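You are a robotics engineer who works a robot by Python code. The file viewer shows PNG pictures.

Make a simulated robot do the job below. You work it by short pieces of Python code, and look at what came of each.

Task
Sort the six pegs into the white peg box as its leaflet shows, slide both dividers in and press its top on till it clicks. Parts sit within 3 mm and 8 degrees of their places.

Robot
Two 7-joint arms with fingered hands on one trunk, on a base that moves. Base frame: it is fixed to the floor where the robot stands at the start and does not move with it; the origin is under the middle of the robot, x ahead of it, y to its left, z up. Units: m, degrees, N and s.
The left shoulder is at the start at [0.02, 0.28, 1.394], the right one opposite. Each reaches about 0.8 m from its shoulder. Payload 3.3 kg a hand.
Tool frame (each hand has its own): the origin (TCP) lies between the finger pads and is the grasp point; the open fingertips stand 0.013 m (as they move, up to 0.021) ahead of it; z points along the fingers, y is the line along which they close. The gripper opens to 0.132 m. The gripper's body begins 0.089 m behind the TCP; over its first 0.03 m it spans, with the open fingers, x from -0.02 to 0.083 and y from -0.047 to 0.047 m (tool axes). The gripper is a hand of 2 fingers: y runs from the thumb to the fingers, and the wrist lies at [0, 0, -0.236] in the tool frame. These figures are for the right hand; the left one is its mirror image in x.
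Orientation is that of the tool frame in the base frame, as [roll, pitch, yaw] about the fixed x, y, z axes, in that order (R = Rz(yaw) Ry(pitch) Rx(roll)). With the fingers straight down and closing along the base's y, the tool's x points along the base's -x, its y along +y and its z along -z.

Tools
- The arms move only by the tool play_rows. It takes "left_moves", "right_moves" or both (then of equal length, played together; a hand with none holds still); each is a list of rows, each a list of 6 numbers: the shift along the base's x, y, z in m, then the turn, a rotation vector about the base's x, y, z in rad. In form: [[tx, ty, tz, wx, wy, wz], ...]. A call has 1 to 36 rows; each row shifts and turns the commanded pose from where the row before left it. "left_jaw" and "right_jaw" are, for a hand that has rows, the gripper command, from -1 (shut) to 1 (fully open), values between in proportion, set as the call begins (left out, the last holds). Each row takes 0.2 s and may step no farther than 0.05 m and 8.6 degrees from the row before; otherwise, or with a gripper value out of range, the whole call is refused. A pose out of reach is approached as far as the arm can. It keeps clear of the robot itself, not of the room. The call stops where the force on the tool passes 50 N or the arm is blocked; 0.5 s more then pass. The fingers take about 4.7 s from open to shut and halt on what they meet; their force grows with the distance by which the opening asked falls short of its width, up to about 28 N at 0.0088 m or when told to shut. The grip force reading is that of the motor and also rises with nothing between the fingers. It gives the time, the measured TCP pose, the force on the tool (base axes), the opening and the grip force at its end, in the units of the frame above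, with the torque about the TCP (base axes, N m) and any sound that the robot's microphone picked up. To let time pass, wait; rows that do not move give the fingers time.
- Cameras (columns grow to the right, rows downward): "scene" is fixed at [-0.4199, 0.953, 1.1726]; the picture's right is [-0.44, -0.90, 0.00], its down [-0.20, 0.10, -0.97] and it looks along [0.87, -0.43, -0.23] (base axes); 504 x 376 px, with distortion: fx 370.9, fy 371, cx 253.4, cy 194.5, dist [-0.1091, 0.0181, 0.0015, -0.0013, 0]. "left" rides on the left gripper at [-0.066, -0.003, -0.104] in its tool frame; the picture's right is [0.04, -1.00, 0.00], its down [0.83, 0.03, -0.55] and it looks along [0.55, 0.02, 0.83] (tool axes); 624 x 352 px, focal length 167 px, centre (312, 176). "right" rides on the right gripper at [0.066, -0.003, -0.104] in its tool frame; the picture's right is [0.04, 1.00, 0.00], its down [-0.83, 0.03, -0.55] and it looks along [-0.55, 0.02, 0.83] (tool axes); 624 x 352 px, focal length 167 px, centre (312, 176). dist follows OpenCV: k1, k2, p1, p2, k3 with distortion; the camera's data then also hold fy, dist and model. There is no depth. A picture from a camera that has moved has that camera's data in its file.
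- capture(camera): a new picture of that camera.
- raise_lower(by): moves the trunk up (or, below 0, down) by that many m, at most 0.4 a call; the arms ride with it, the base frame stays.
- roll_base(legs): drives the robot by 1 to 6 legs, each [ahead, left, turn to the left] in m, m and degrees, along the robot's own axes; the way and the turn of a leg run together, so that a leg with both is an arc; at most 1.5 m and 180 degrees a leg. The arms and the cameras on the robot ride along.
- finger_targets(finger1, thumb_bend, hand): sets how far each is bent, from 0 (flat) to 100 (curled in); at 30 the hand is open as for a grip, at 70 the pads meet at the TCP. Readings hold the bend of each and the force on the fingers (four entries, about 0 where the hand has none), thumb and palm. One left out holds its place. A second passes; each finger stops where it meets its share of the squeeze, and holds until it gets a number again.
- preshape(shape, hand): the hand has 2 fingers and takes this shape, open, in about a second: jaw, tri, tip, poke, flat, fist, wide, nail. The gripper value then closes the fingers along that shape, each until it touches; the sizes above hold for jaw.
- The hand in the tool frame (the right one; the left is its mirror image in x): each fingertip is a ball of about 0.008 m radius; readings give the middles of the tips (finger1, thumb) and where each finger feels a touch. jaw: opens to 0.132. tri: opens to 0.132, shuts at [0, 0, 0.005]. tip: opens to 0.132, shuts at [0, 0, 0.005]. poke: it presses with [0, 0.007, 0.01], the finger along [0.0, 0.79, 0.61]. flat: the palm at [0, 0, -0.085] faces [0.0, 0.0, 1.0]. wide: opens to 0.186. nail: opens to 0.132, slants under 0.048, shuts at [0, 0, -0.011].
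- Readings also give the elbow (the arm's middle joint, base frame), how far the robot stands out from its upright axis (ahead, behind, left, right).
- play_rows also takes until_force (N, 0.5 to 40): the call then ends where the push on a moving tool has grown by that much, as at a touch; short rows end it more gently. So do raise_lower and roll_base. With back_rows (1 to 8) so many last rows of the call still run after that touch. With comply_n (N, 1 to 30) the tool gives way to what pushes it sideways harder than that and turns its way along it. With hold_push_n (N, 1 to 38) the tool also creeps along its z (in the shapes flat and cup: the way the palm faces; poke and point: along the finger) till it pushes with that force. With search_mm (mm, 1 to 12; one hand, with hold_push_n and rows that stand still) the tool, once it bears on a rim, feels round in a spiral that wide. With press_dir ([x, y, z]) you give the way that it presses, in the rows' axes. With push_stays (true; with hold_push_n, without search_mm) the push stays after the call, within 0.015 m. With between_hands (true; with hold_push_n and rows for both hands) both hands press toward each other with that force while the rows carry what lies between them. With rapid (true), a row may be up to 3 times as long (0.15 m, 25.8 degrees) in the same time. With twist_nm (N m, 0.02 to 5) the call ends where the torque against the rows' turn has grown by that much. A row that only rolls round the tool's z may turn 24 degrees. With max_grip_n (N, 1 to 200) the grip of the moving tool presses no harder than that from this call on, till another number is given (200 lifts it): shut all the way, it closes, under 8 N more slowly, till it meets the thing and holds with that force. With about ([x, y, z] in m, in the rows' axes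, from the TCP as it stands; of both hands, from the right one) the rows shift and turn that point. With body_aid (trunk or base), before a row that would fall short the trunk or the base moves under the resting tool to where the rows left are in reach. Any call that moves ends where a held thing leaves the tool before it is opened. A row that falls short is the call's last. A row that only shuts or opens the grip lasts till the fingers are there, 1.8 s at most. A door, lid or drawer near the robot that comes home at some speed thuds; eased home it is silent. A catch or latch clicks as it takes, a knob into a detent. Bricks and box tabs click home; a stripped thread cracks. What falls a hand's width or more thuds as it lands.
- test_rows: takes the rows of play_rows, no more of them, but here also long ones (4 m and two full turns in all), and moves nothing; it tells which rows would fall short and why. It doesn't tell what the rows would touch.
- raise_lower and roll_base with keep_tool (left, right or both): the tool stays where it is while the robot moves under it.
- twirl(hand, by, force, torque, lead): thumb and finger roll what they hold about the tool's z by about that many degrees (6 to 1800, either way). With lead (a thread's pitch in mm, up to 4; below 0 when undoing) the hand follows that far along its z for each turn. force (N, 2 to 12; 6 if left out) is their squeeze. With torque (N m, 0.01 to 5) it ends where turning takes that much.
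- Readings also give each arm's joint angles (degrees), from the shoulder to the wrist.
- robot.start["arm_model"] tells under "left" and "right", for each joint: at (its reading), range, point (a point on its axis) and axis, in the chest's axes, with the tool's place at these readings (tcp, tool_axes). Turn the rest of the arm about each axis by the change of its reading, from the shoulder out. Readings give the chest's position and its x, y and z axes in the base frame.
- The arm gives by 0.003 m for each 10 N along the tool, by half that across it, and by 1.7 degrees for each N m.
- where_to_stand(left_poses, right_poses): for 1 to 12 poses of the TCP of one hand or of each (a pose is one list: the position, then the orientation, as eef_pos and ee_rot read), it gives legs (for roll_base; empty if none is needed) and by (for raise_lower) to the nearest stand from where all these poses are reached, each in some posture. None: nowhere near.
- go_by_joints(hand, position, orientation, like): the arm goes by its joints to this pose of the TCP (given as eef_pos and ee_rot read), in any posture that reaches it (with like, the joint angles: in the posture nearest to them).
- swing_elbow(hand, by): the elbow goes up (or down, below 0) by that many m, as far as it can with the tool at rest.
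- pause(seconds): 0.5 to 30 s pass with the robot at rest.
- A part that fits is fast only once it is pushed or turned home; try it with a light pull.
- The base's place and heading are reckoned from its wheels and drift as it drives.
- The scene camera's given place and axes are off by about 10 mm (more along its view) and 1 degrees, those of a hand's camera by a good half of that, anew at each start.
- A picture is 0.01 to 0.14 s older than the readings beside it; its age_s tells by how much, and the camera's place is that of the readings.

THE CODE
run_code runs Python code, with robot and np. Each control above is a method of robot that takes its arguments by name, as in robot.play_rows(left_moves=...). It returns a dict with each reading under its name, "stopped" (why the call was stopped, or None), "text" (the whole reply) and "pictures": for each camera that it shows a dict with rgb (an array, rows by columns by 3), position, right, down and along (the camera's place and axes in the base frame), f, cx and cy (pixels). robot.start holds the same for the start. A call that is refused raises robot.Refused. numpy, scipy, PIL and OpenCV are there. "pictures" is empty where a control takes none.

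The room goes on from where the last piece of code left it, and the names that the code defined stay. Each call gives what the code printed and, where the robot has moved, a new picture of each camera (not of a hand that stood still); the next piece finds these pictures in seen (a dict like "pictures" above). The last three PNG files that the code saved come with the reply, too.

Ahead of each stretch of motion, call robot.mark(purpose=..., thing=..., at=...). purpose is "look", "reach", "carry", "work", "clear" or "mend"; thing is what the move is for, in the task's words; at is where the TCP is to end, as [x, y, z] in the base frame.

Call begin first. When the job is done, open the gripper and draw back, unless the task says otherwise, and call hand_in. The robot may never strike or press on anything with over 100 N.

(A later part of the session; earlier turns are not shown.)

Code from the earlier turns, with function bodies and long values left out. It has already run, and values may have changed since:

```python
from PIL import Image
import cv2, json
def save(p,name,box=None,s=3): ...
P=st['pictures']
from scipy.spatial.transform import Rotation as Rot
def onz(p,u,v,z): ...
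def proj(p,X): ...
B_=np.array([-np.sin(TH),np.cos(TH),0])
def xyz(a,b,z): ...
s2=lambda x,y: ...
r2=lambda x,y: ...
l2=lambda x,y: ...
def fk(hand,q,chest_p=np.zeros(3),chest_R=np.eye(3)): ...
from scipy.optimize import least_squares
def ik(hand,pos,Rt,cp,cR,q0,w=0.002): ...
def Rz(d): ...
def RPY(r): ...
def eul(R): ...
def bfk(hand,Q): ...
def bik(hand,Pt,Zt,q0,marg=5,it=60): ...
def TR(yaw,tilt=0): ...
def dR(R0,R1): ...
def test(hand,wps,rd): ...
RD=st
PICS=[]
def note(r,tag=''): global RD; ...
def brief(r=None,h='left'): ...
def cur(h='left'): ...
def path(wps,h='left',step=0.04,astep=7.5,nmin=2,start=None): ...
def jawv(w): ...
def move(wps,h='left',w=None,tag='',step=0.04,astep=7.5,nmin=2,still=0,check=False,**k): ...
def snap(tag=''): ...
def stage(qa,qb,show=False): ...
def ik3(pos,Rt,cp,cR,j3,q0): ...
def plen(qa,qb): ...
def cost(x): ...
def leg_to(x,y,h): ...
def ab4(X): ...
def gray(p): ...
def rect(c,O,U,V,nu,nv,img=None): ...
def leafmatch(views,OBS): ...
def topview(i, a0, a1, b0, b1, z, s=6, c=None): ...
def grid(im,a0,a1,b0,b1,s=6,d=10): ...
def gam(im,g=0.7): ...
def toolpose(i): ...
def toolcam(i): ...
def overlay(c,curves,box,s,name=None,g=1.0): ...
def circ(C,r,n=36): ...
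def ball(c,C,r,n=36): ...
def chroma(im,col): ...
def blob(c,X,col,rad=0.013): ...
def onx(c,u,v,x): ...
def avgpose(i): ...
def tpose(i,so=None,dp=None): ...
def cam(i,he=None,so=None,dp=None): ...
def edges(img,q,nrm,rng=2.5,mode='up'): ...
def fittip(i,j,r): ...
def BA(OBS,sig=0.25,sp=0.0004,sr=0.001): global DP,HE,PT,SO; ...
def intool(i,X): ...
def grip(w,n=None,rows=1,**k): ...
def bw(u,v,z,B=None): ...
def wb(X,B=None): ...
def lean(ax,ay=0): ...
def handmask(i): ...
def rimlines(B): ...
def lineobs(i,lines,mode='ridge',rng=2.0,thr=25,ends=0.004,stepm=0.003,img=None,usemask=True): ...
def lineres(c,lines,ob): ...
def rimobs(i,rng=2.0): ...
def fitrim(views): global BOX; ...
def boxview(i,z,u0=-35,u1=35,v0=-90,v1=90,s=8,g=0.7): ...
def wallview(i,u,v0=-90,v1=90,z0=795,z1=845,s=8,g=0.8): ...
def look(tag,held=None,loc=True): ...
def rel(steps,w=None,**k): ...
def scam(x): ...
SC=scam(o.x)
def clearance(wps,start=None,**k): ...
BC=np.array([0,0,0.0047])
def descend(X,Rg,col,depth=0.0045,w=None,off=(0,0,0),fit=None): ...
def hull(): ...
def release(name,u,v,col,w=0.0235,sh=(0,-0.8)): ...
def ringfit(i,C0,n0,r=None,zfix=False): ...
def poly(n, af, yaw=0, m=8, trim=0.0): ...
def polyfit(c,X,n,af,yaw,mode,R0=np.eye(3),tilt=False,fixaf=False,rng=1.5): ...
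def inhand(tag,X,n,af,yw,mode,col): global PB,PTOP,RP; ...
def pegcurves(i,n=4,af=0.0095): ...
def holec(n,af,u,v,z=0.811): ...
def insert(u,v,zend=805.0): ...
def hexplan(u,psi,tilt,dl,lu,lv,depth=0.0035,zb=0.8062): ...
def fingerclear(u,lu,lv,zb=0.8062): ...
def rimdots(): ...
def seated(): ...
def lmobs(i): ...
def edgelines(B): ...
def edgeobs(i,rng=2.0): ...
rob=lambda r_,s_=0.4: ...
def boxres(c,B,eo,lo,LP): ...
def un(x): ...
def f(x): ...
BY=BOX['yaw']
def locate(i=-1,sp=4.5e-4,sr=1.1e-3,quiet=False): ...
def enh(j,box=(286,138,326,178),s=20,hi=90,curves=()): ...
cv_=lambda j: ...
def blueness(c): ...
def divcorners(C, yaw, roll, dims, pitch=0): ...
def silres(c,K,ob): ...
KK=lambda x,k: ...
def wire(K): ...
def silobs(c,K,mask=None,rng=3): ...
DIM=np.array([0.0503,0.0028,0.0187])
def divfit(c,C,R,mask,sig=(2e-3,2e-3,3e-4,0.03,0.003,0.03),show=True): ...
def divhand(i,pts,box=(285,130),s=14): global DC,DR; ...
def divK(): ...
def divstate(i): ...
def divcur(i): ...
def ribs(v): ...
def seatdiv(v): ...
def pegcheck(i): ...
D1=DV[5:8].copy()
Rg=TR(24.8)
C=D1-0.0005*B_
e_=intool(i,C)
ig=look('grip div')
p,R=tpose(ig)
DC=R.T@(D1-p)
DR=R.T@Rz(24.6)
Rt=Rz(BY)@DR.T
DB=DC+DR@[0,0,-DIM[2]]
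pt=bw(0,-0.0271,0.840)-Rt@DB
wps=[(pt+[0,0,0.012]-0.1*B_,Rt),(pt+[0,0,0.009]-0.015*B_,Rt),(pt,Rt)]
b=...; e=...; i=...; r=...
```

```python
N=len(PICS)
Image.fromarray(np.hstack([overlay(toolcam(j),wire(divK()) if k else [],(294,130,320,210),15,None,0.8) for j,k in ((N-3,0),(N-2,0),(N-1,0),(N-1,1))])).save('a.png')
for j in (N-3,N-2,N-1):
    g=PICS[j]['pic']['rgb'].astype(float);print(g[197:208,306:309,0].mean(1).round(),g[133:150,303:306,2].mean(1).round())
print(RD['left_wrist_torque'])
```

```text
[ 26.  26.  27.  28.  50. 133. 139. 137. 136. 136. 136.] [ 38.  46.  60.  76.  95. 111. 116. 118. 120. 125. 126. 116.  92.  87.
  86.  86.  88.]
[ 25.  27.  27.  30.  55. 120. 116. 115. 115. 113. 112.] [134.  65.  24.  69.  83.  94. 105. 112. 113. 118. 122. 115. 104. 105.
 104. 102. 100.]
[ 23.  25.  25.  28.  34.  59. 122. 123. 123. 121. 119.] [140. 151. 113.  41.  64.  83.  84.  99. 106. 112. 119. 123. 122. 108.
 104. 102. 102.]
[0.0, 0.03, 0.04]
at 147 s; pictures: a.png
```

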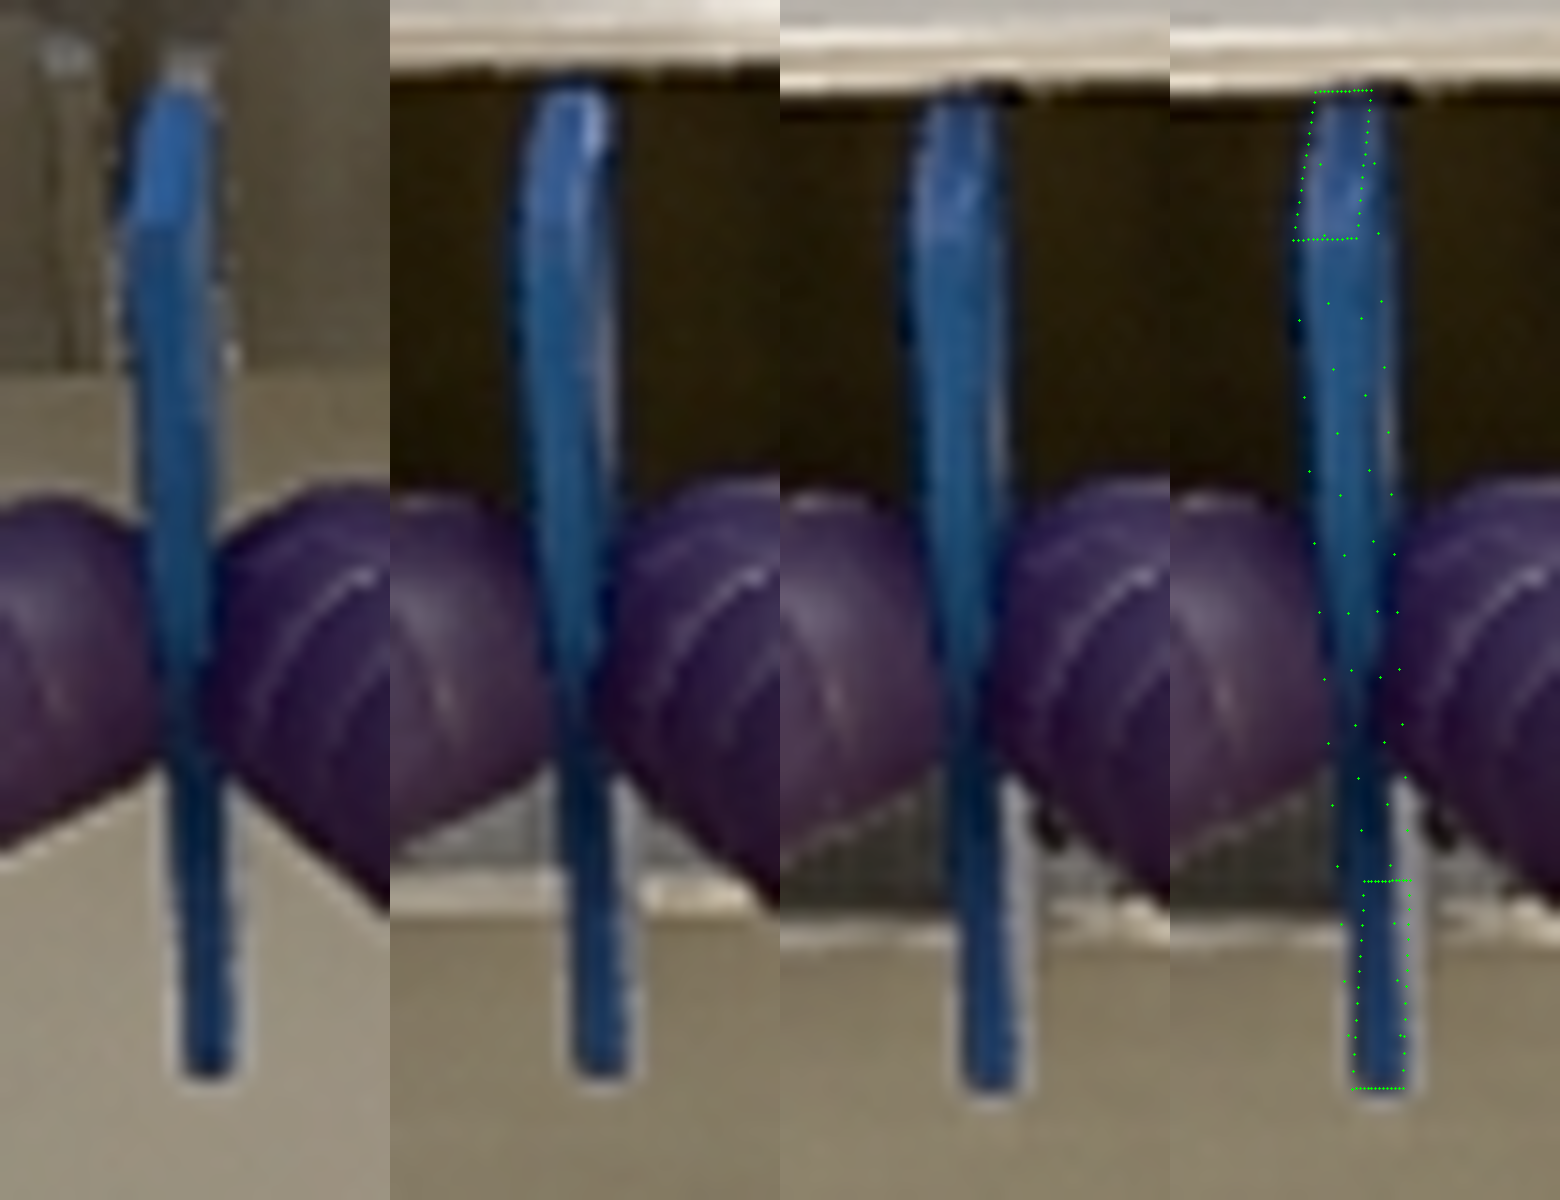

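```python
r=note(robot.pause(seconds=0.8));brief();print(r['left_wrist_torque'],r['left_finger forces'],r['left_fingertips'])
i=look('pre div',divK());divstate(i)
for j in (N-2,N-1,i):
    g=gray(PICS[j]['pic'])
    for nm,(x0,x1,y0,y1) in dict(f1=(280,302,160,188),th=(309,326,158,172),k2=(322,348,168,186)).items():
        w_=np.eye(2,3,dtype=np.float32)
        try: cc,w_=cv2.findTransformECC(gray(PICS[N-2]['pic'])[y0:y1,x0:x1],g[y0:y1,x0:x1],w_,cv2.MOTION_TRANSLATION);print(j,nm,w_[:,2].round(2),round(cc,2))
        except Exception as e: print('x')
```

```text
t 147.6 stopped None | pos [0.4768, 0.3809, 0.8525] rot [178.3, -0.3, 24.6] F [-0.2, -0.3, 1.9] w 0.0 gf 10.5 q [88.6, 37.5, -119.5, 110.5, -59.8, -12.7, 106.9] chest z 1.2803
    left_mean force : [-0.28, -0.12, 0.39]
    left_touch : [[-0.0003, 0.0016, 0.0045], [0.0003, -0.0015, 0.0038]]
    right_mean force : [0.14, -0.15, -0.03]
[-0.01, -0.03, 0.02] [9.0, 0.1, 0.0, 0.1, 8.9, 0.1] [[0.0, 0.0073, 0.0045], [0.0003, -0.0071, 0.0036]]
dp [ 0.12  0.2   0.35  0.19 -0.04  0.38] [(50, -0.0), (9, -0.2), (12, 0.1), (12, 0.0), (16, 0.3), (16, 0.1)] ['pr', 'or', 'os', 'oh']
div bottom [  0.26 -27.59 833.45] [-0.31  0.01 -0.21]
69 f1 [-0.  0.] 1.0
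69 th [-0.  0.] 1.0
69 k2 [0. 0.] 1.0
70 f1 [ 0.06 -0.09] 0.74
70 th [-0.24  0.09] 0.99
70 k2 [0.43 0.55] 0.77
71 f1 [ 0.13 -0.18] 0.75
71 th [-0.2   0.06] 0.99
71 k2 [0.42 0.57] 0.78
at 148 s; pictures: scene
```

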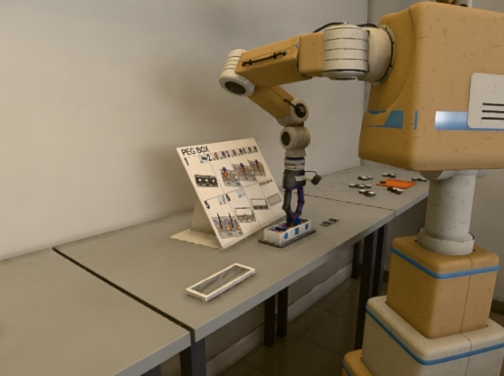

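```python
rr=robot.capture(camera='right')['pictures']['right'];ss=robot.capture(camera='scene')['pictures']['scene']
cS=dict(SC,rgb=ss['rgb']);p,R=tpose(i);Cw=p+R@DC
q=proj(cS,Cw)[0].round().astype(int);a=overlay(cS,[],(q[0]-16,q[1]-10,q[0]+16,q[1]+18),24,None,0.8);a2=overlay(cS,divcur(i),(q[0]-16,q[1]-10,q[0]+16,q[1]+18),24,None,0.8)
Image.fromarray(np.hstack([a,a2])).save('a.png')
q=proj(rr,Cw)[0].round().astype(int);print(q);bx=(q[0]-20,q[1]-20,q[0]+20,q[1]+20)
Image.fromarray(np.hstack([overlay(rr,[],bx,19,None,0.7),overlay(rr,divcur(i),bx,19,None,0.7)])).save('b.png')
```

```text
[583 132]
at 148 s; pictures: a.png, b.png
```

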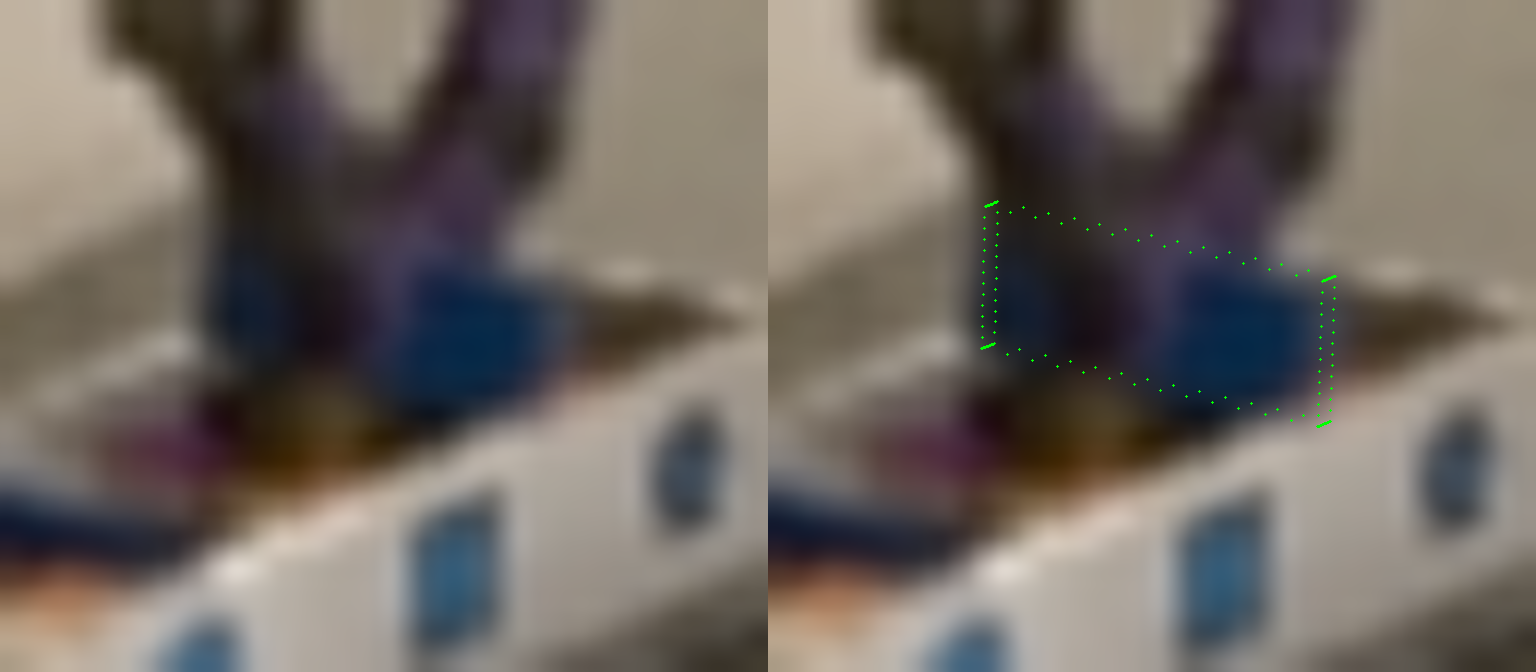

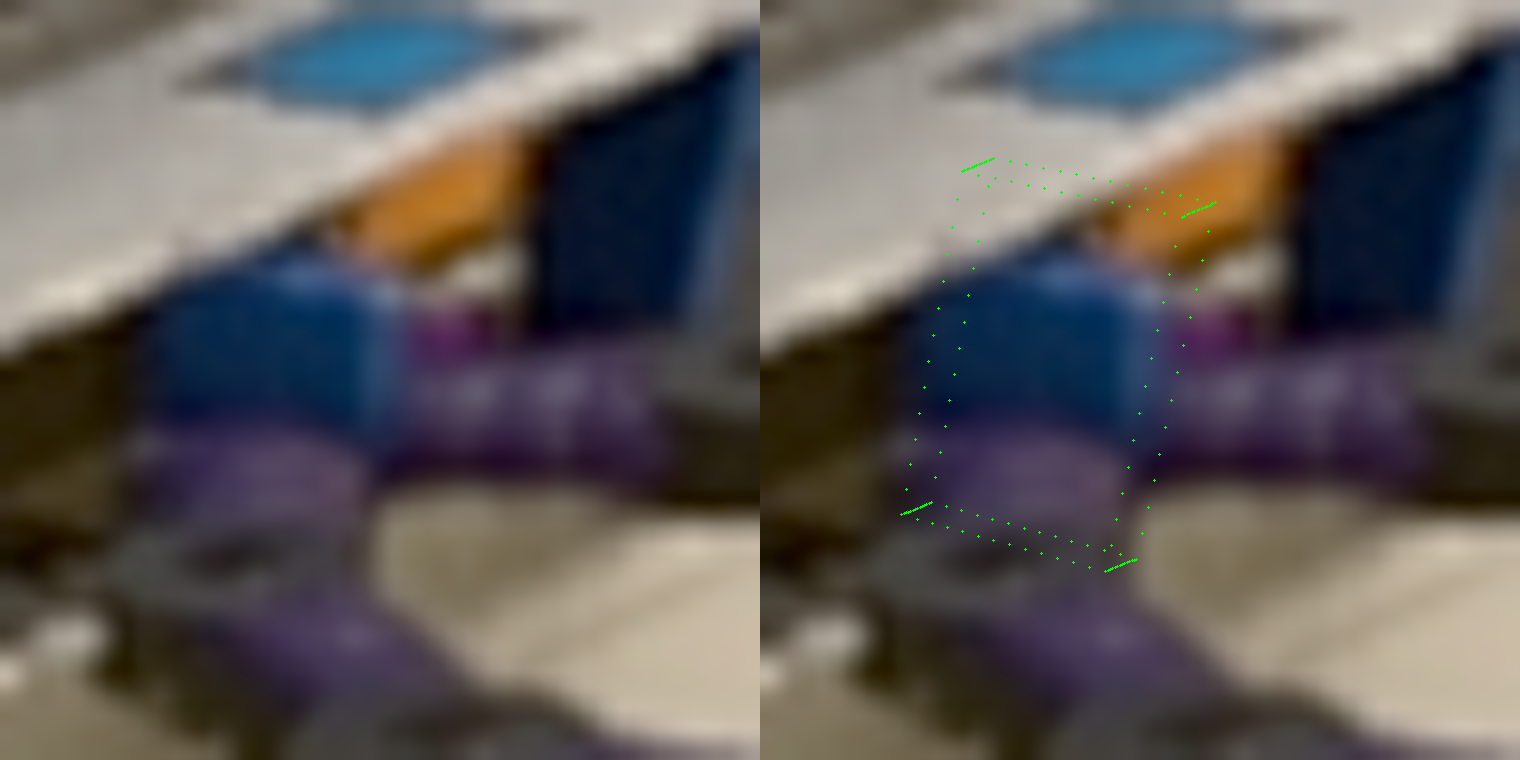

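```python
gp=np.array([0,DC[1],0.0047]);Q=Rot.from_rotvec(DR[:,1]*np.radians(-3)).as_matrix();DC=gp+Q@(DC-gp);DR=Q@DR;divstate(i)
robot.mark(purpose='mend',thing='second divider',at=bw(0,-0.0262,0.851).tolist())
r=rel([(0,0,1.5,0,0.8,0),(-0.3,0.45,1.0,0.2,2.2,0.1)])
i=look('pre div',divK());b,e=divstate(i);print(PICS[i]['pic']['rgb'][197:208,306:309,0].mean(1).round())
if abs(b[0]+0.25)<1:
    dz=832-b[2]+0.3
    r=rel([((-0.25-b[0])*.7,(-27.1-b[1])*.7,-0.3),(0,0,dz*.3),(0,0,dz*.35),(0,0,dz*.35)],until_force=3)
    i=look('pre div',divK());b,e=divstate(i);print(PICS[i]['pic']['rgb'][197:208,306:309,0].mean(1).round())
overlay(cam(i),divcur(i)+ribs(-27.1),(265,115,355,210),11,'b.png',0.7)
rr=robot.capture(camera='right')['pictures']['right']
Image.fromarray(overlay(rr,divcur(i),bx,19,None,0.7)).save('a.png')
```

```text
div bottom [  1.02 -27.59 833.48] [-0.31 -2.99 -0.2 ]
t 148.5 stopped None | pos [0.4764, 0.3817, 0.8542] rot [178.7, 2.7, 24.6] F [0.8, -0.5, -1.4] w 0.0 gf 9.9 q [88.8, 38.1, -118.9, 108.3, -59.7, -8.3, 104.6] chest z 1.2803
    left_touch : [[0.0007, 0.0023, 0.0049], [-0.0002, -0.0007, 0.004]]
    left joints allow a turn about the tool's z of : [280.0, -70.0]
dp [ 0.3   0.29  0.83  0.21 -0.06  0.64] [(50, 0.1), (9, -0.0), (11, -0.1), (12, -0.1), (16, 0.2), (16, 0.3)] ['pr', 'or', 'os', 'oh']
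div bottom [ -0.37 -27.39 835.44] [ 0.   -0.02 -0.19]
[ 23.  24.  28.  29.  46. 103. 109. 109. 109. 109. 110.]
t 149.7 stopped None | pos [0.477, 0.3836, 0.8518] rot [178.8, 2.6, 24.6] F [0.1, 0.4, -0.6] w 0.0 gf 9.4 q [88.2, 38.1, -119.1, 107.8, -59.2, -8.6, 103.9] chest z 1.2803
    left_touch : [[0.0, 0.0018, 0.0049], [0.0003, -0.0011, 0.0037]]
    left joints allow a turn about the tool's z of : [280.0, -70.0]
dp [ 0.36 -0.11  0.01 -0.29 -0.24  1.2 ] [(50, -0.0), (9, 0.0), (11, 0.1), (12, 0.0), (16, 0.2), (16, 0.1)] ['pr', 'or', 'os', 'oh']
div bottom [  0.38 -26.13 831.61] [ 0.06 -0.09 -0.21]
[ 23.  25.  29.  27.  47. 104. 112. 112. 112. 112. 113.]
at 150 s; pictures: scene, b.png, a.png
```

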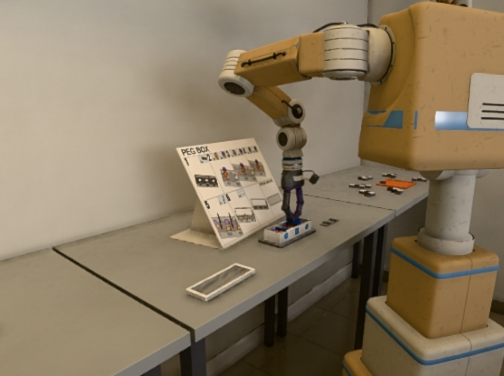

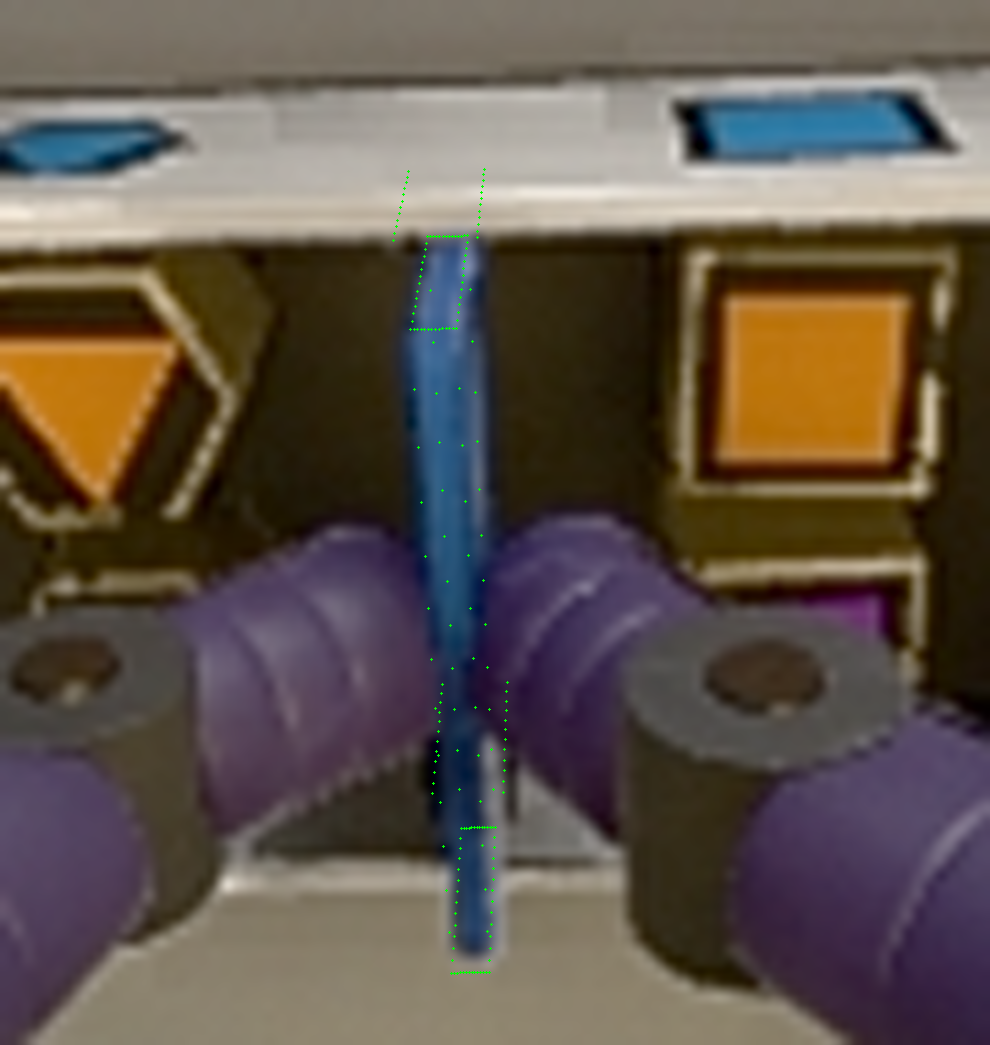

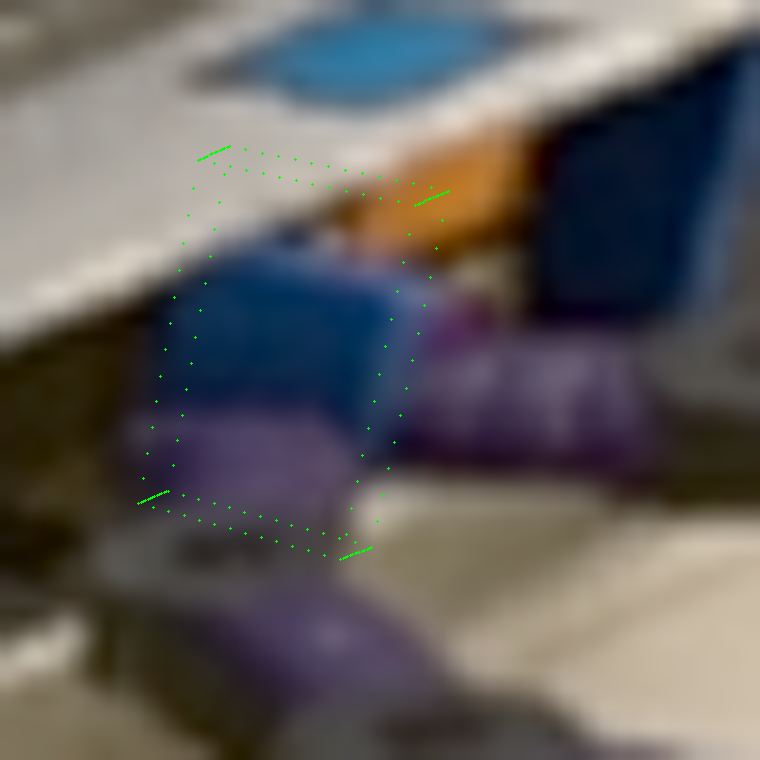

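```python
DC=gp+Q.T@(DC-gp);DR=Q.T@DR;b,e=divstate(i)
robot.mark(purpose='carry',thing='second divider',at=bw(0,-0.0262,0.837).tolist())
r=rel([(-0.35,-0.4,0,0,-1.4,0.1),(-0.35,-0.35,-0.3,0,-1.4,0.1)])
i=look('pre div',divK());b,e=divstate(i)
overlay(cam(i),divcur(i)+ribs(-27.1),(265,115,355,210),9,'a.png',0.7)
if abs(b[1]+27.1)<0.55 and abs(b[0])<0.8:
    dz=817.5-b[2]
    r=rel([(0,0,dz*.1),(0,0,dz*.12),(0,0,dz*.15),(0,0,dz*.23),(0,0,dz*.23),(0,0,dz*.17)],until_force=4)
    i=look('in div',divK());b,e=divstate(i)
    overlay(cam(i),divcur(i)+ribs(-27.1),(265,115,355,210),11,'b.png',0.7)
```

```text
div bottom [ -0.38 -26.13 831.62] [ 0.06  2.91 -0.2 ]
t 150.6 stopped None | pos [0.4765, 0.3816, 0.8508] rot [178.6, 0.3, 25.2] F [-0.2, -0.6, 0.3] w 0.0 gf 9.8 q [88.0, 37.3, -119.2, 109.8, -59.9, -12.3, 107.1] chest z 1.2803
    left_touch : [[0.0001, 0.0024, 0.0045], [0.0, -0.0021, 0.0033]]
    left joints allow a turn about the tool's z of : [280.0, -70.0]
dp [-0.13  0.17  0.63 -0.16 -0.11  1.27] [(50, 0.0), (7, -0.1), (11, -0.1), (12, -0.1), (16, 0.3), (16, 0.2)] ['pr', 'or', 'os', 'oh']
div bottom [ -0.47 -27.7  831.28] [-0.05  0.51  0.43]
at 151 s; pictures: scene, a.png
```

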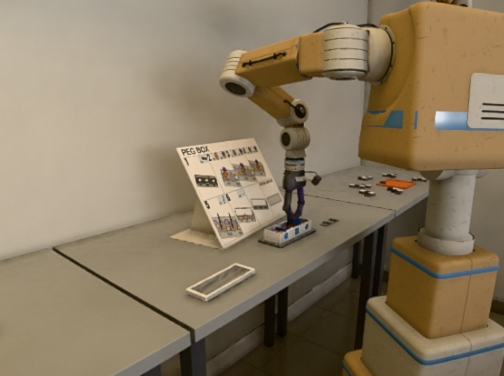

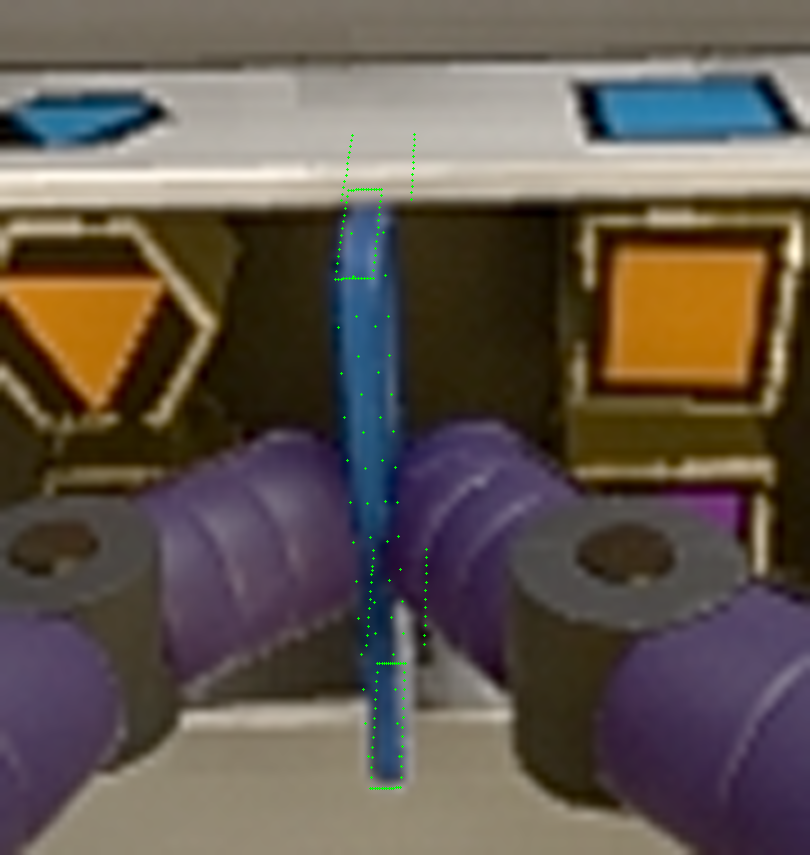

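```python
dz=818-b[2]
r=rel([(0.1,0.2,dz*.08),(0,0,dz*.12),(0,0,dz*.15),(0,0,dz*.24),(0,0,dz*.24),(0,0,dz*.17)],until_force=3)
i=look('in div',divK());b,e=divstate(i);print(PICS[i]['pic']['rgb'][197:208,306:309,2].mean(1).round())
overlay(cam(i),divcur(i)+ribs(-27.1),(265,115,355,210),11,'b.png',0.7);
```

```text
t 152.3 stopped None | pos [0.4773, 0.3824, 0.837] rot [178.6, 0.3, 25.2] F [0.2, 0.6, 0.2] w 0.0 gf 10.0 q [86.0, 36.9, -119.6, 107.9, -58.4, -13.2, 105.5] chest z 1.2803
    left_touch : [[0.0, 0.0015, 0.0052], [0.0, -0.0005, 0.0038]]
    left joints allow a turn about the tool's z of : [280.0, -70.0]
dp [-0.52  0.17  0.47  0.24  0.04  0.83] [(49, 0.0), (11, -0.1), (10, -0.1), (10, -0.0), (16, 0.3), (16, 0.2)] ['pr', 'or']
div bottom [ -0.53 -27.27 818.28] [-0.06  0.57  0.36]
[ 82.  84.  84.  78.  60.  58.  99. 134.  89.  78.  81.]
at 152 s; pictures: scene, left, b.png
```

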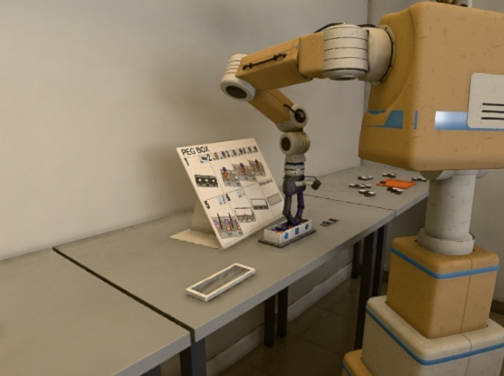

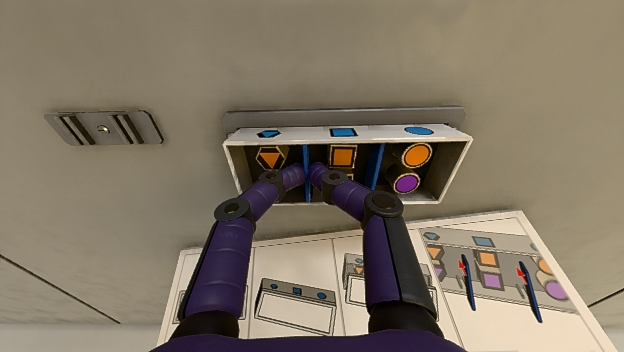

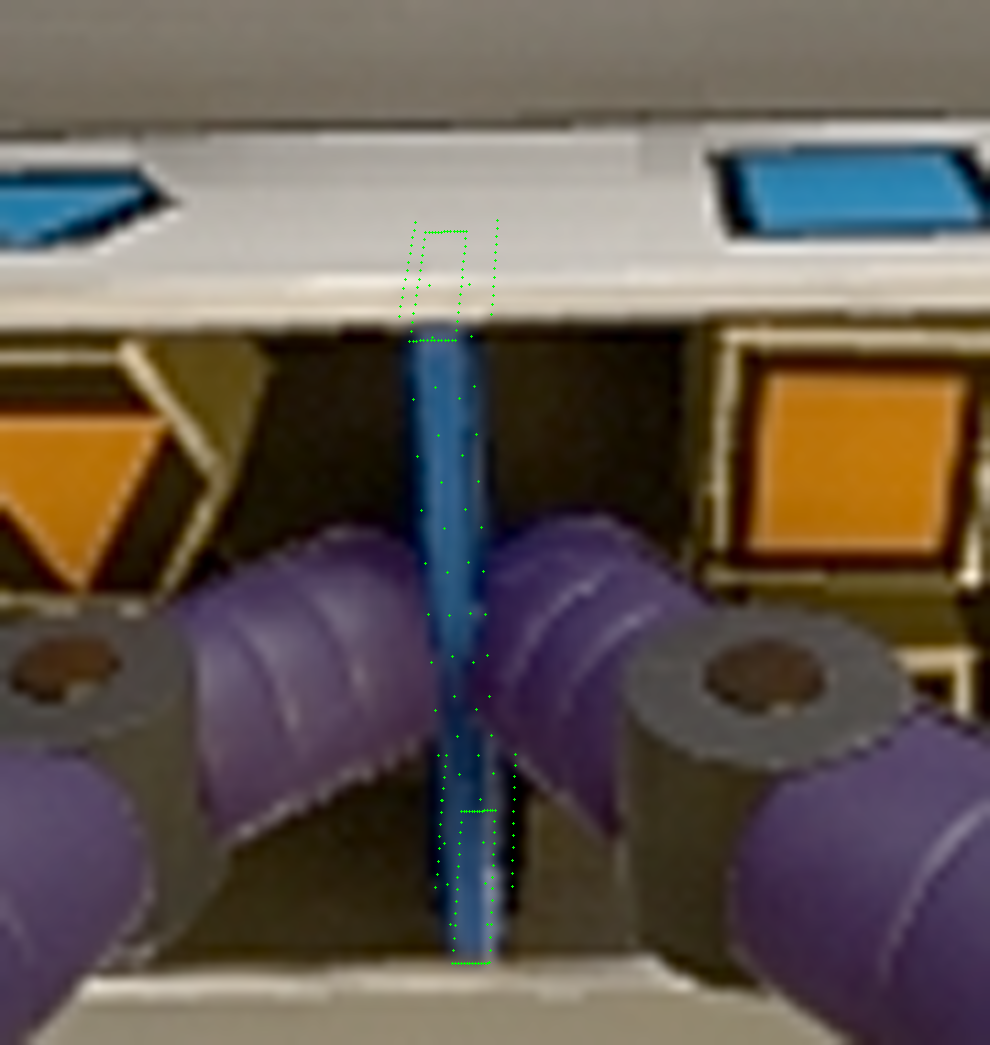

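```python
p,R=tpose(-1);robot.mark(purpose='clear',thing='second divider',at=(p+[0,0,0.05]).tolist())
r=rel([(0,0,0),(0,0,0.4),(0,0,0.8),(0,0,0)],w=0.006);print(r['left_finger forces'])
rel([(0,0,4),(0,0,12),(0,0,20),(0,0,14)])
i=look('above div');pegcheck(i)
overlay(cam(i),seatdiv(27.1)+seatdiv(-27.1),(235,95,445,185),7.5,'c.png',0.7)
def rectlines(C,R,W,L,z=0):
    f=lambda a,b:C+R@[a,b,z];return [(f(-W,-L),f(-W,L)),(f(W,-L),f(W,L)),(f(-W,-L),f(W,-L)),(f(-W,L),f(W,L))]
def lidlines(C,R,D): return rectlines(C,R,D[0],D[1])+rectlines(C,R,D[2],D[3])
def lidobs(i,C,R,D,rng=3,thr=20):
    c=cam(i);ln=lidlines(C,R,D);mid=rectlines(C,R,(D[0]+D[2])/2,(D[1]+D[3])/2)*2;modes=[]
    for (A,B),(A0,B0) in zip(ln,mid):
        a,b=proj(c,[A,B]);d=b-a;n=np.array([-d[1],d[0]]);modes.append('up' if (proj(c,(A0+B0)/2)[0]-proj(c,(A+B)/2)[0])@n>0 else 'down')
    return lineobs(i,ln,modes,rng,thr=thr,ends=0.005)
cn=np.array([onz(cam(4),u/2-.5,v/2-.5,0.812) for u,v in ((884,201),(899,139),(1075,117),(1039,181))]);print([ab4(c_) for c_ in cn])
d=cn[3]+cn[2]-cn[0]-cn[1];x=np.r_[cn.mean(0),np.degrees(np.arctan2(d[1],d[0]))-90,0.030,0.084,0.024,0.078]
lv=[0,4,5,9,13,21,22,24,49,54]
for rn in (5,4,3,2):
    ob={j:lidobs(j,x[:3],Rz(x[3]),x[4:],rn) for j in lv};cs={j:cam(j) for j in lv}
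    o=least_squares(lambda y:np.concatenate([rob(r_) for j in lv for r_ in lineres(cs[j],lidlines(y[:3],Rz(y[3]),y[4:]),ob[j])]),x,x_scale=[1e-3]*3+[1]+[1e-3]*4,max_nfev=30);x=o.x
    print(len(o.fun),np.std(o.fun).round(2),ab4(x[:3]),round(x[3]-23.6,2),(x[4:]*1e3).round(2))
LC,LY,LD=x[:3].copy(),x[3],x[4:].copy()
def planeview(c,O,U,V,a0,a1,b0,b1,s=14,g=0.7,d=5):
    return grid(gam(rect(c,O+U*b1/1e3+V*a1/1e3,-U/1e3/s,-V/1e3/s,int((b1-b0)*s),int((a1-a0)*s)),g),a0,a1,b0,b1,s,d)
Q=Rz(LY);O=LC*[1,1,0]
Image.fromarray(np.vstack([planeview(cam(j),O-Q[:,1]*LD[1],Q[:,0],Q[:,2],792,818,-45,45) for j in (13,54,53)]+[planeview(cam(24),O-Q[:,1]*LD[3],Q[:,0],Q[:,2],792,818,-45,45)])).save('a.png')
save(P['scene'],'b.png',(180,255,262,308),18)
```

```text
t 153.8 stopped None | pos [0.4764, 0.3818, 0.8387] rot [178.6, 0.3, 25.2] F [-0.5, 0.0, -0.1] w 0.006 gf 0.0 q [86.1, 36.9, -119.5, 108.0, -58.5, -13.2, 105.6] chest z 1.2803
    left joints allow a turn about the tool's z of : [280.0, -70.0]
[0.0, 0.1, 0.0, 0.0, 0.1, 0.1]
t 155.0 stopped None | pos [0.477, 0.3823, 0.8887] rot [178.5, 0.1, 25.2] F [0.5, 0.1, 0.6] w 0.0073 gf 0.1 q [94.0, 38.8, -117.9, 115.3, -63.8, -8.8, 111.2] chest z 1.2801
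    left joints allow a turn about the tool's z of : [290.0, -60.0]
dp [-0.21 -0.14 -0.17  0.   -0.05  0.65] [(52, 0.1), (15, -0.0), (15, 0.2), (15, -0.0), (16, -0.2), (16, 0.2)] ['pr', 'or', 'os', 'oh']
{'pr': [12.8, 53.6], 'or': [-12.6, 54.1], 'os': [-12.8, 0.3], 'oh': [-12.4, -54.1]}
[array([554.8, 447.2, 812. ]), array([497.4, 439.7, 812. ]), array([484.7, 606. , 812. ]), array([540.7, 606.9, 812. ])]
1792 0.34 [519.2 527.3 810.8] 4.75 [28.91 83.46 22.76 74.87]
1826 0.36 [519.  528.1 810.3] 4.75 [29.02 83.26 22.82 74.77]
1834 0.36 [519.  528.1 810.3] 4.75 [29.03 83.26 22.82 74.77]
1819 0.34 [519.  528.1 810.3] 4.75 [29.03 83.26 22.83 74.78]
at 155 s; pictures: scene, left, c.png, a.png, b.png
```

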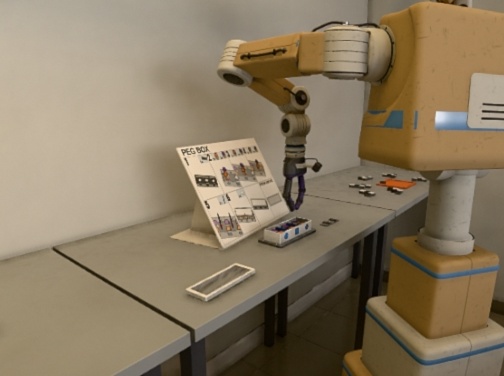

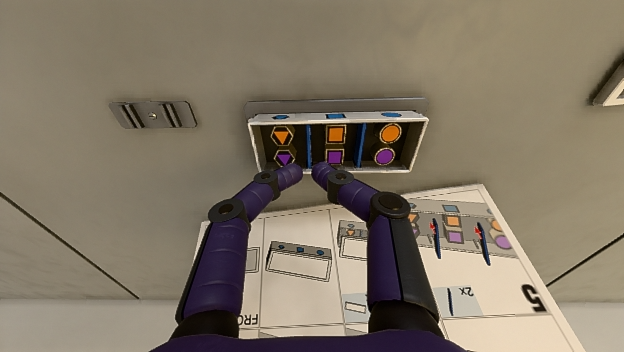

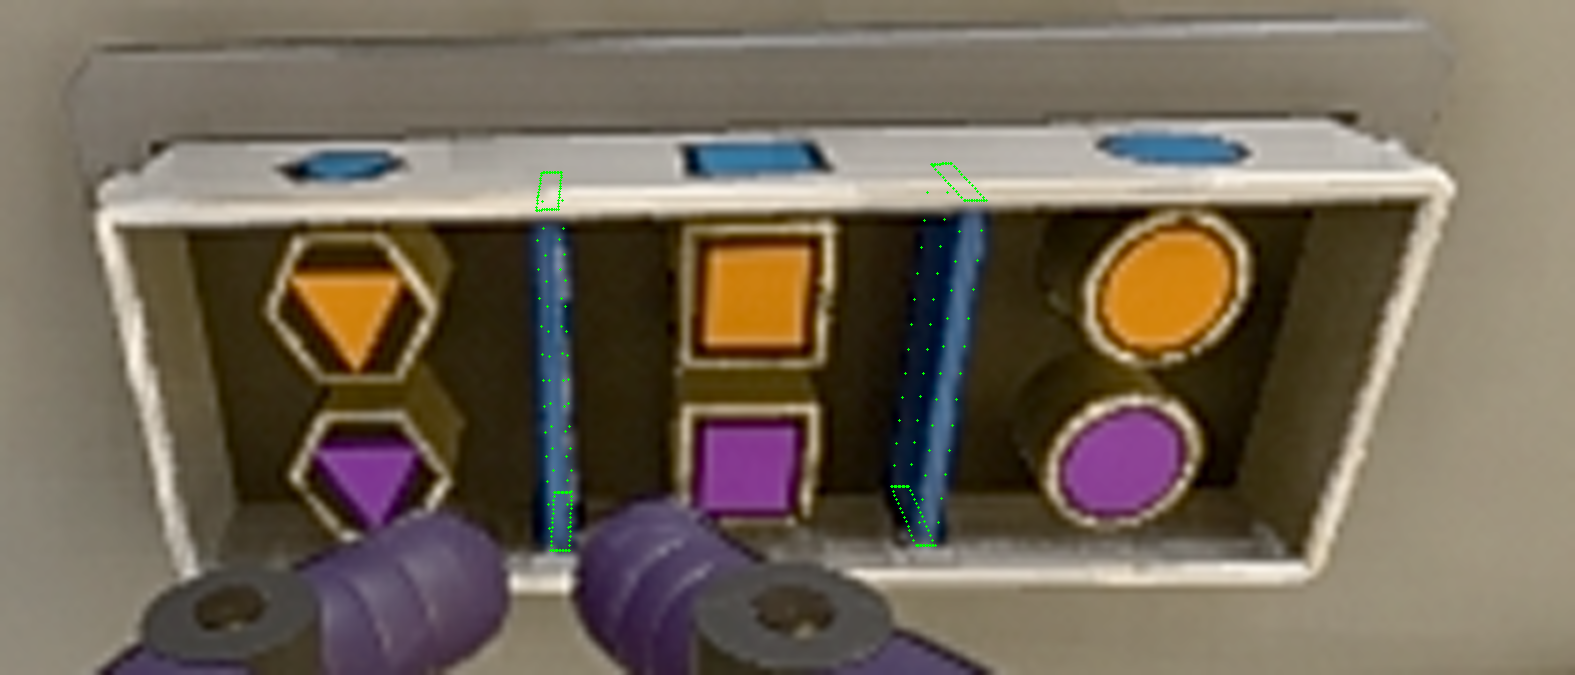

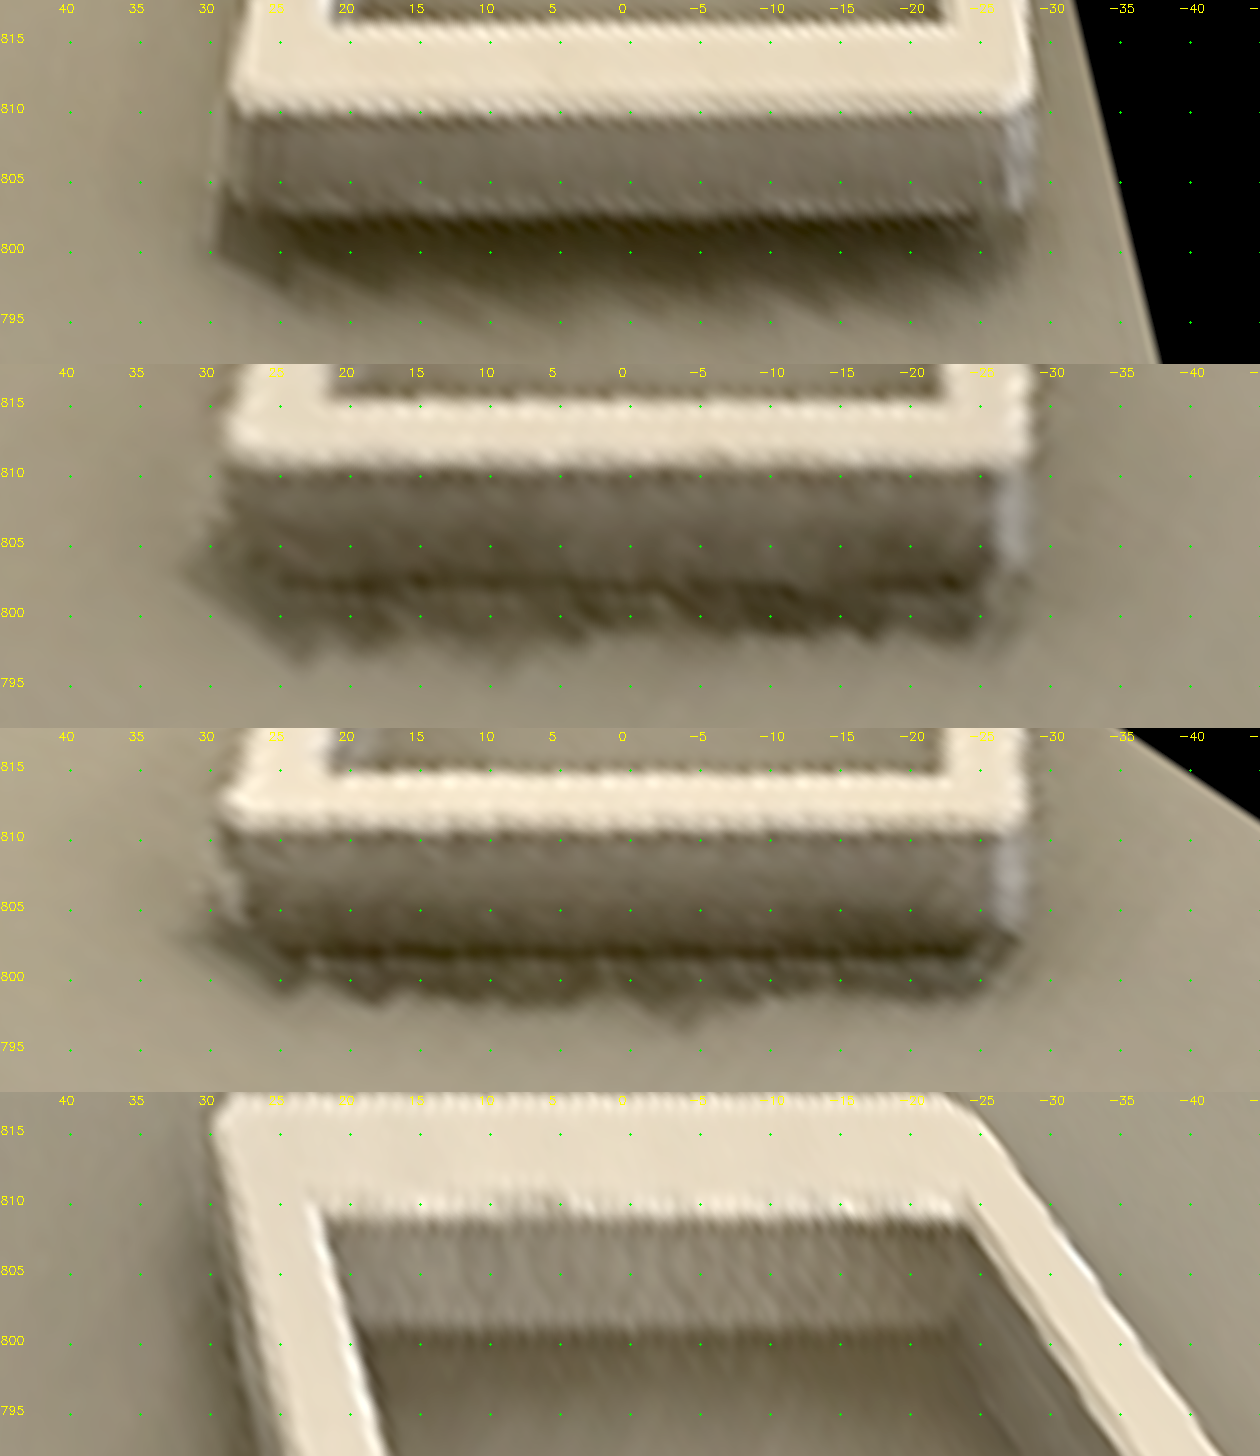

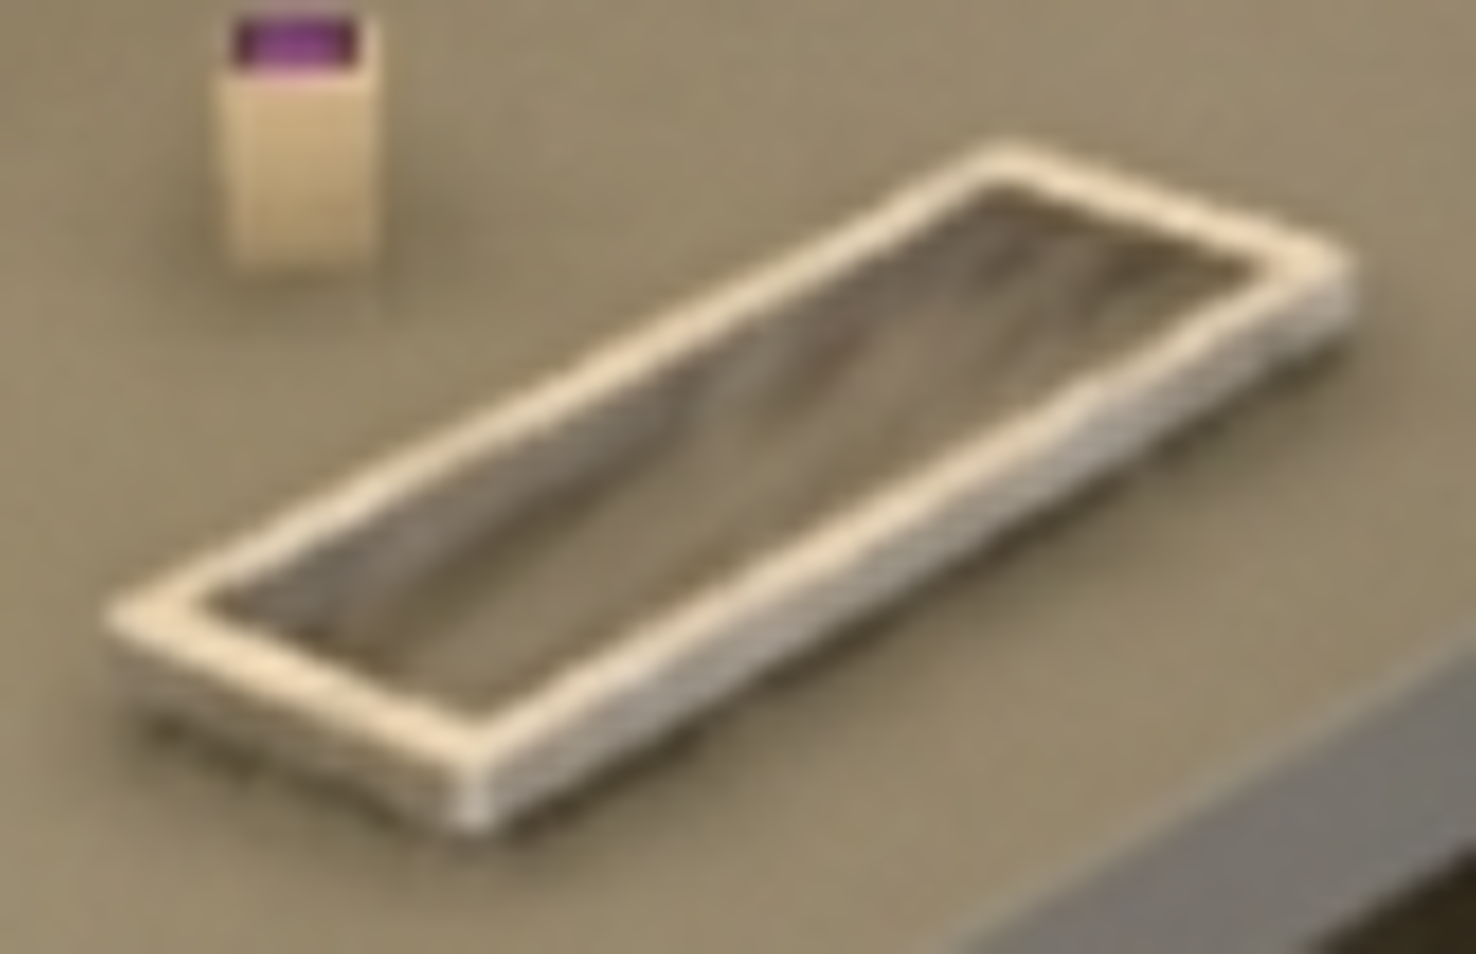

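```python
import inspect
ps=robot.capture(camera='scene')['pictures']['scene']
pl=robot.capture(camera='left')['pictures']['left']
pr=robot.capture(camera='right')['pictures']['right']
save(ps,'a.png',s=3);save(pl,'b.png',s=2);save(pr,'c.png',s=2)
print([ (i,p['tag']) for i,p in enumerate(PICS)])
```

```text
[(0, 'start'), (1, 'stage0'), (2, 'stage1'), (3, 'stage2'), (4, 'stand1 high'), (5, 'stand1 low'), (6, 'over p round'), (7, 'at p round'), (8, 'grip p round'), (9, 'hover p round'), (10, 'pre p round'), (11, 'in p round'), (12, 'rel p round'), (13, 'above p round'), (14, 'over o round'), (15, 'at'), (16, 'grip o round'), (17, 'hover o round'), (18, 'pre'), (19, 'in'), (20, 'in'), (21, 'above orange round peg'), (22, 'over p sq'), (23, 'at'), (24, 'grip p sq'), (25, 'hover p sq'), (26, 'pre'), (27, 'in'), (28, 'above purple square peg'), (29, 'over o sq'), (30, 'at'), (31, 'grip o sq'), (32, 'hover o sq'), (33, 'pre'), (34, 'in'), (35, 'above orange square peg'), (36, 'over p hex'), (37, 'at'), (38, 'grip p hex'), (39, 'hover p hex'), (40, 'pre'), (41, 'in'), (42, 'in'), (43, 'in'), (44, 'rel p hex'), (45, 'above p hex'), (46, 'over o hex'), (47, 'at'), (48, 'grip o hex'), (49, 'hover o hex'), (50, 'pre'), (51, 'in'), (52, 'rel o hex'), (53, 'rel o hex'), (54, 'above o hex'), (55, 'over div'), (56, 'at div'), (57, 'grip div'), (58, 'lifted div'), (59, 'hover div'), (60, 'pre div'), (61, 'pre div'), (62, 'in div'), (63, 'rel div'), (64, 'above div'), (65, 'over div'), (66, 'at div'), (67, 'grip div'), (68, 'lifted div'), (69, 'hover div'), (70, 'pre div'), (71, 'pre div'), (72, 'pre div'), (73, 'pre div'), (74, 'pre div'), (75, 'in div'), (76, 'above div')]
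at 155 s; pictures: a.png, b.png, c.png
```

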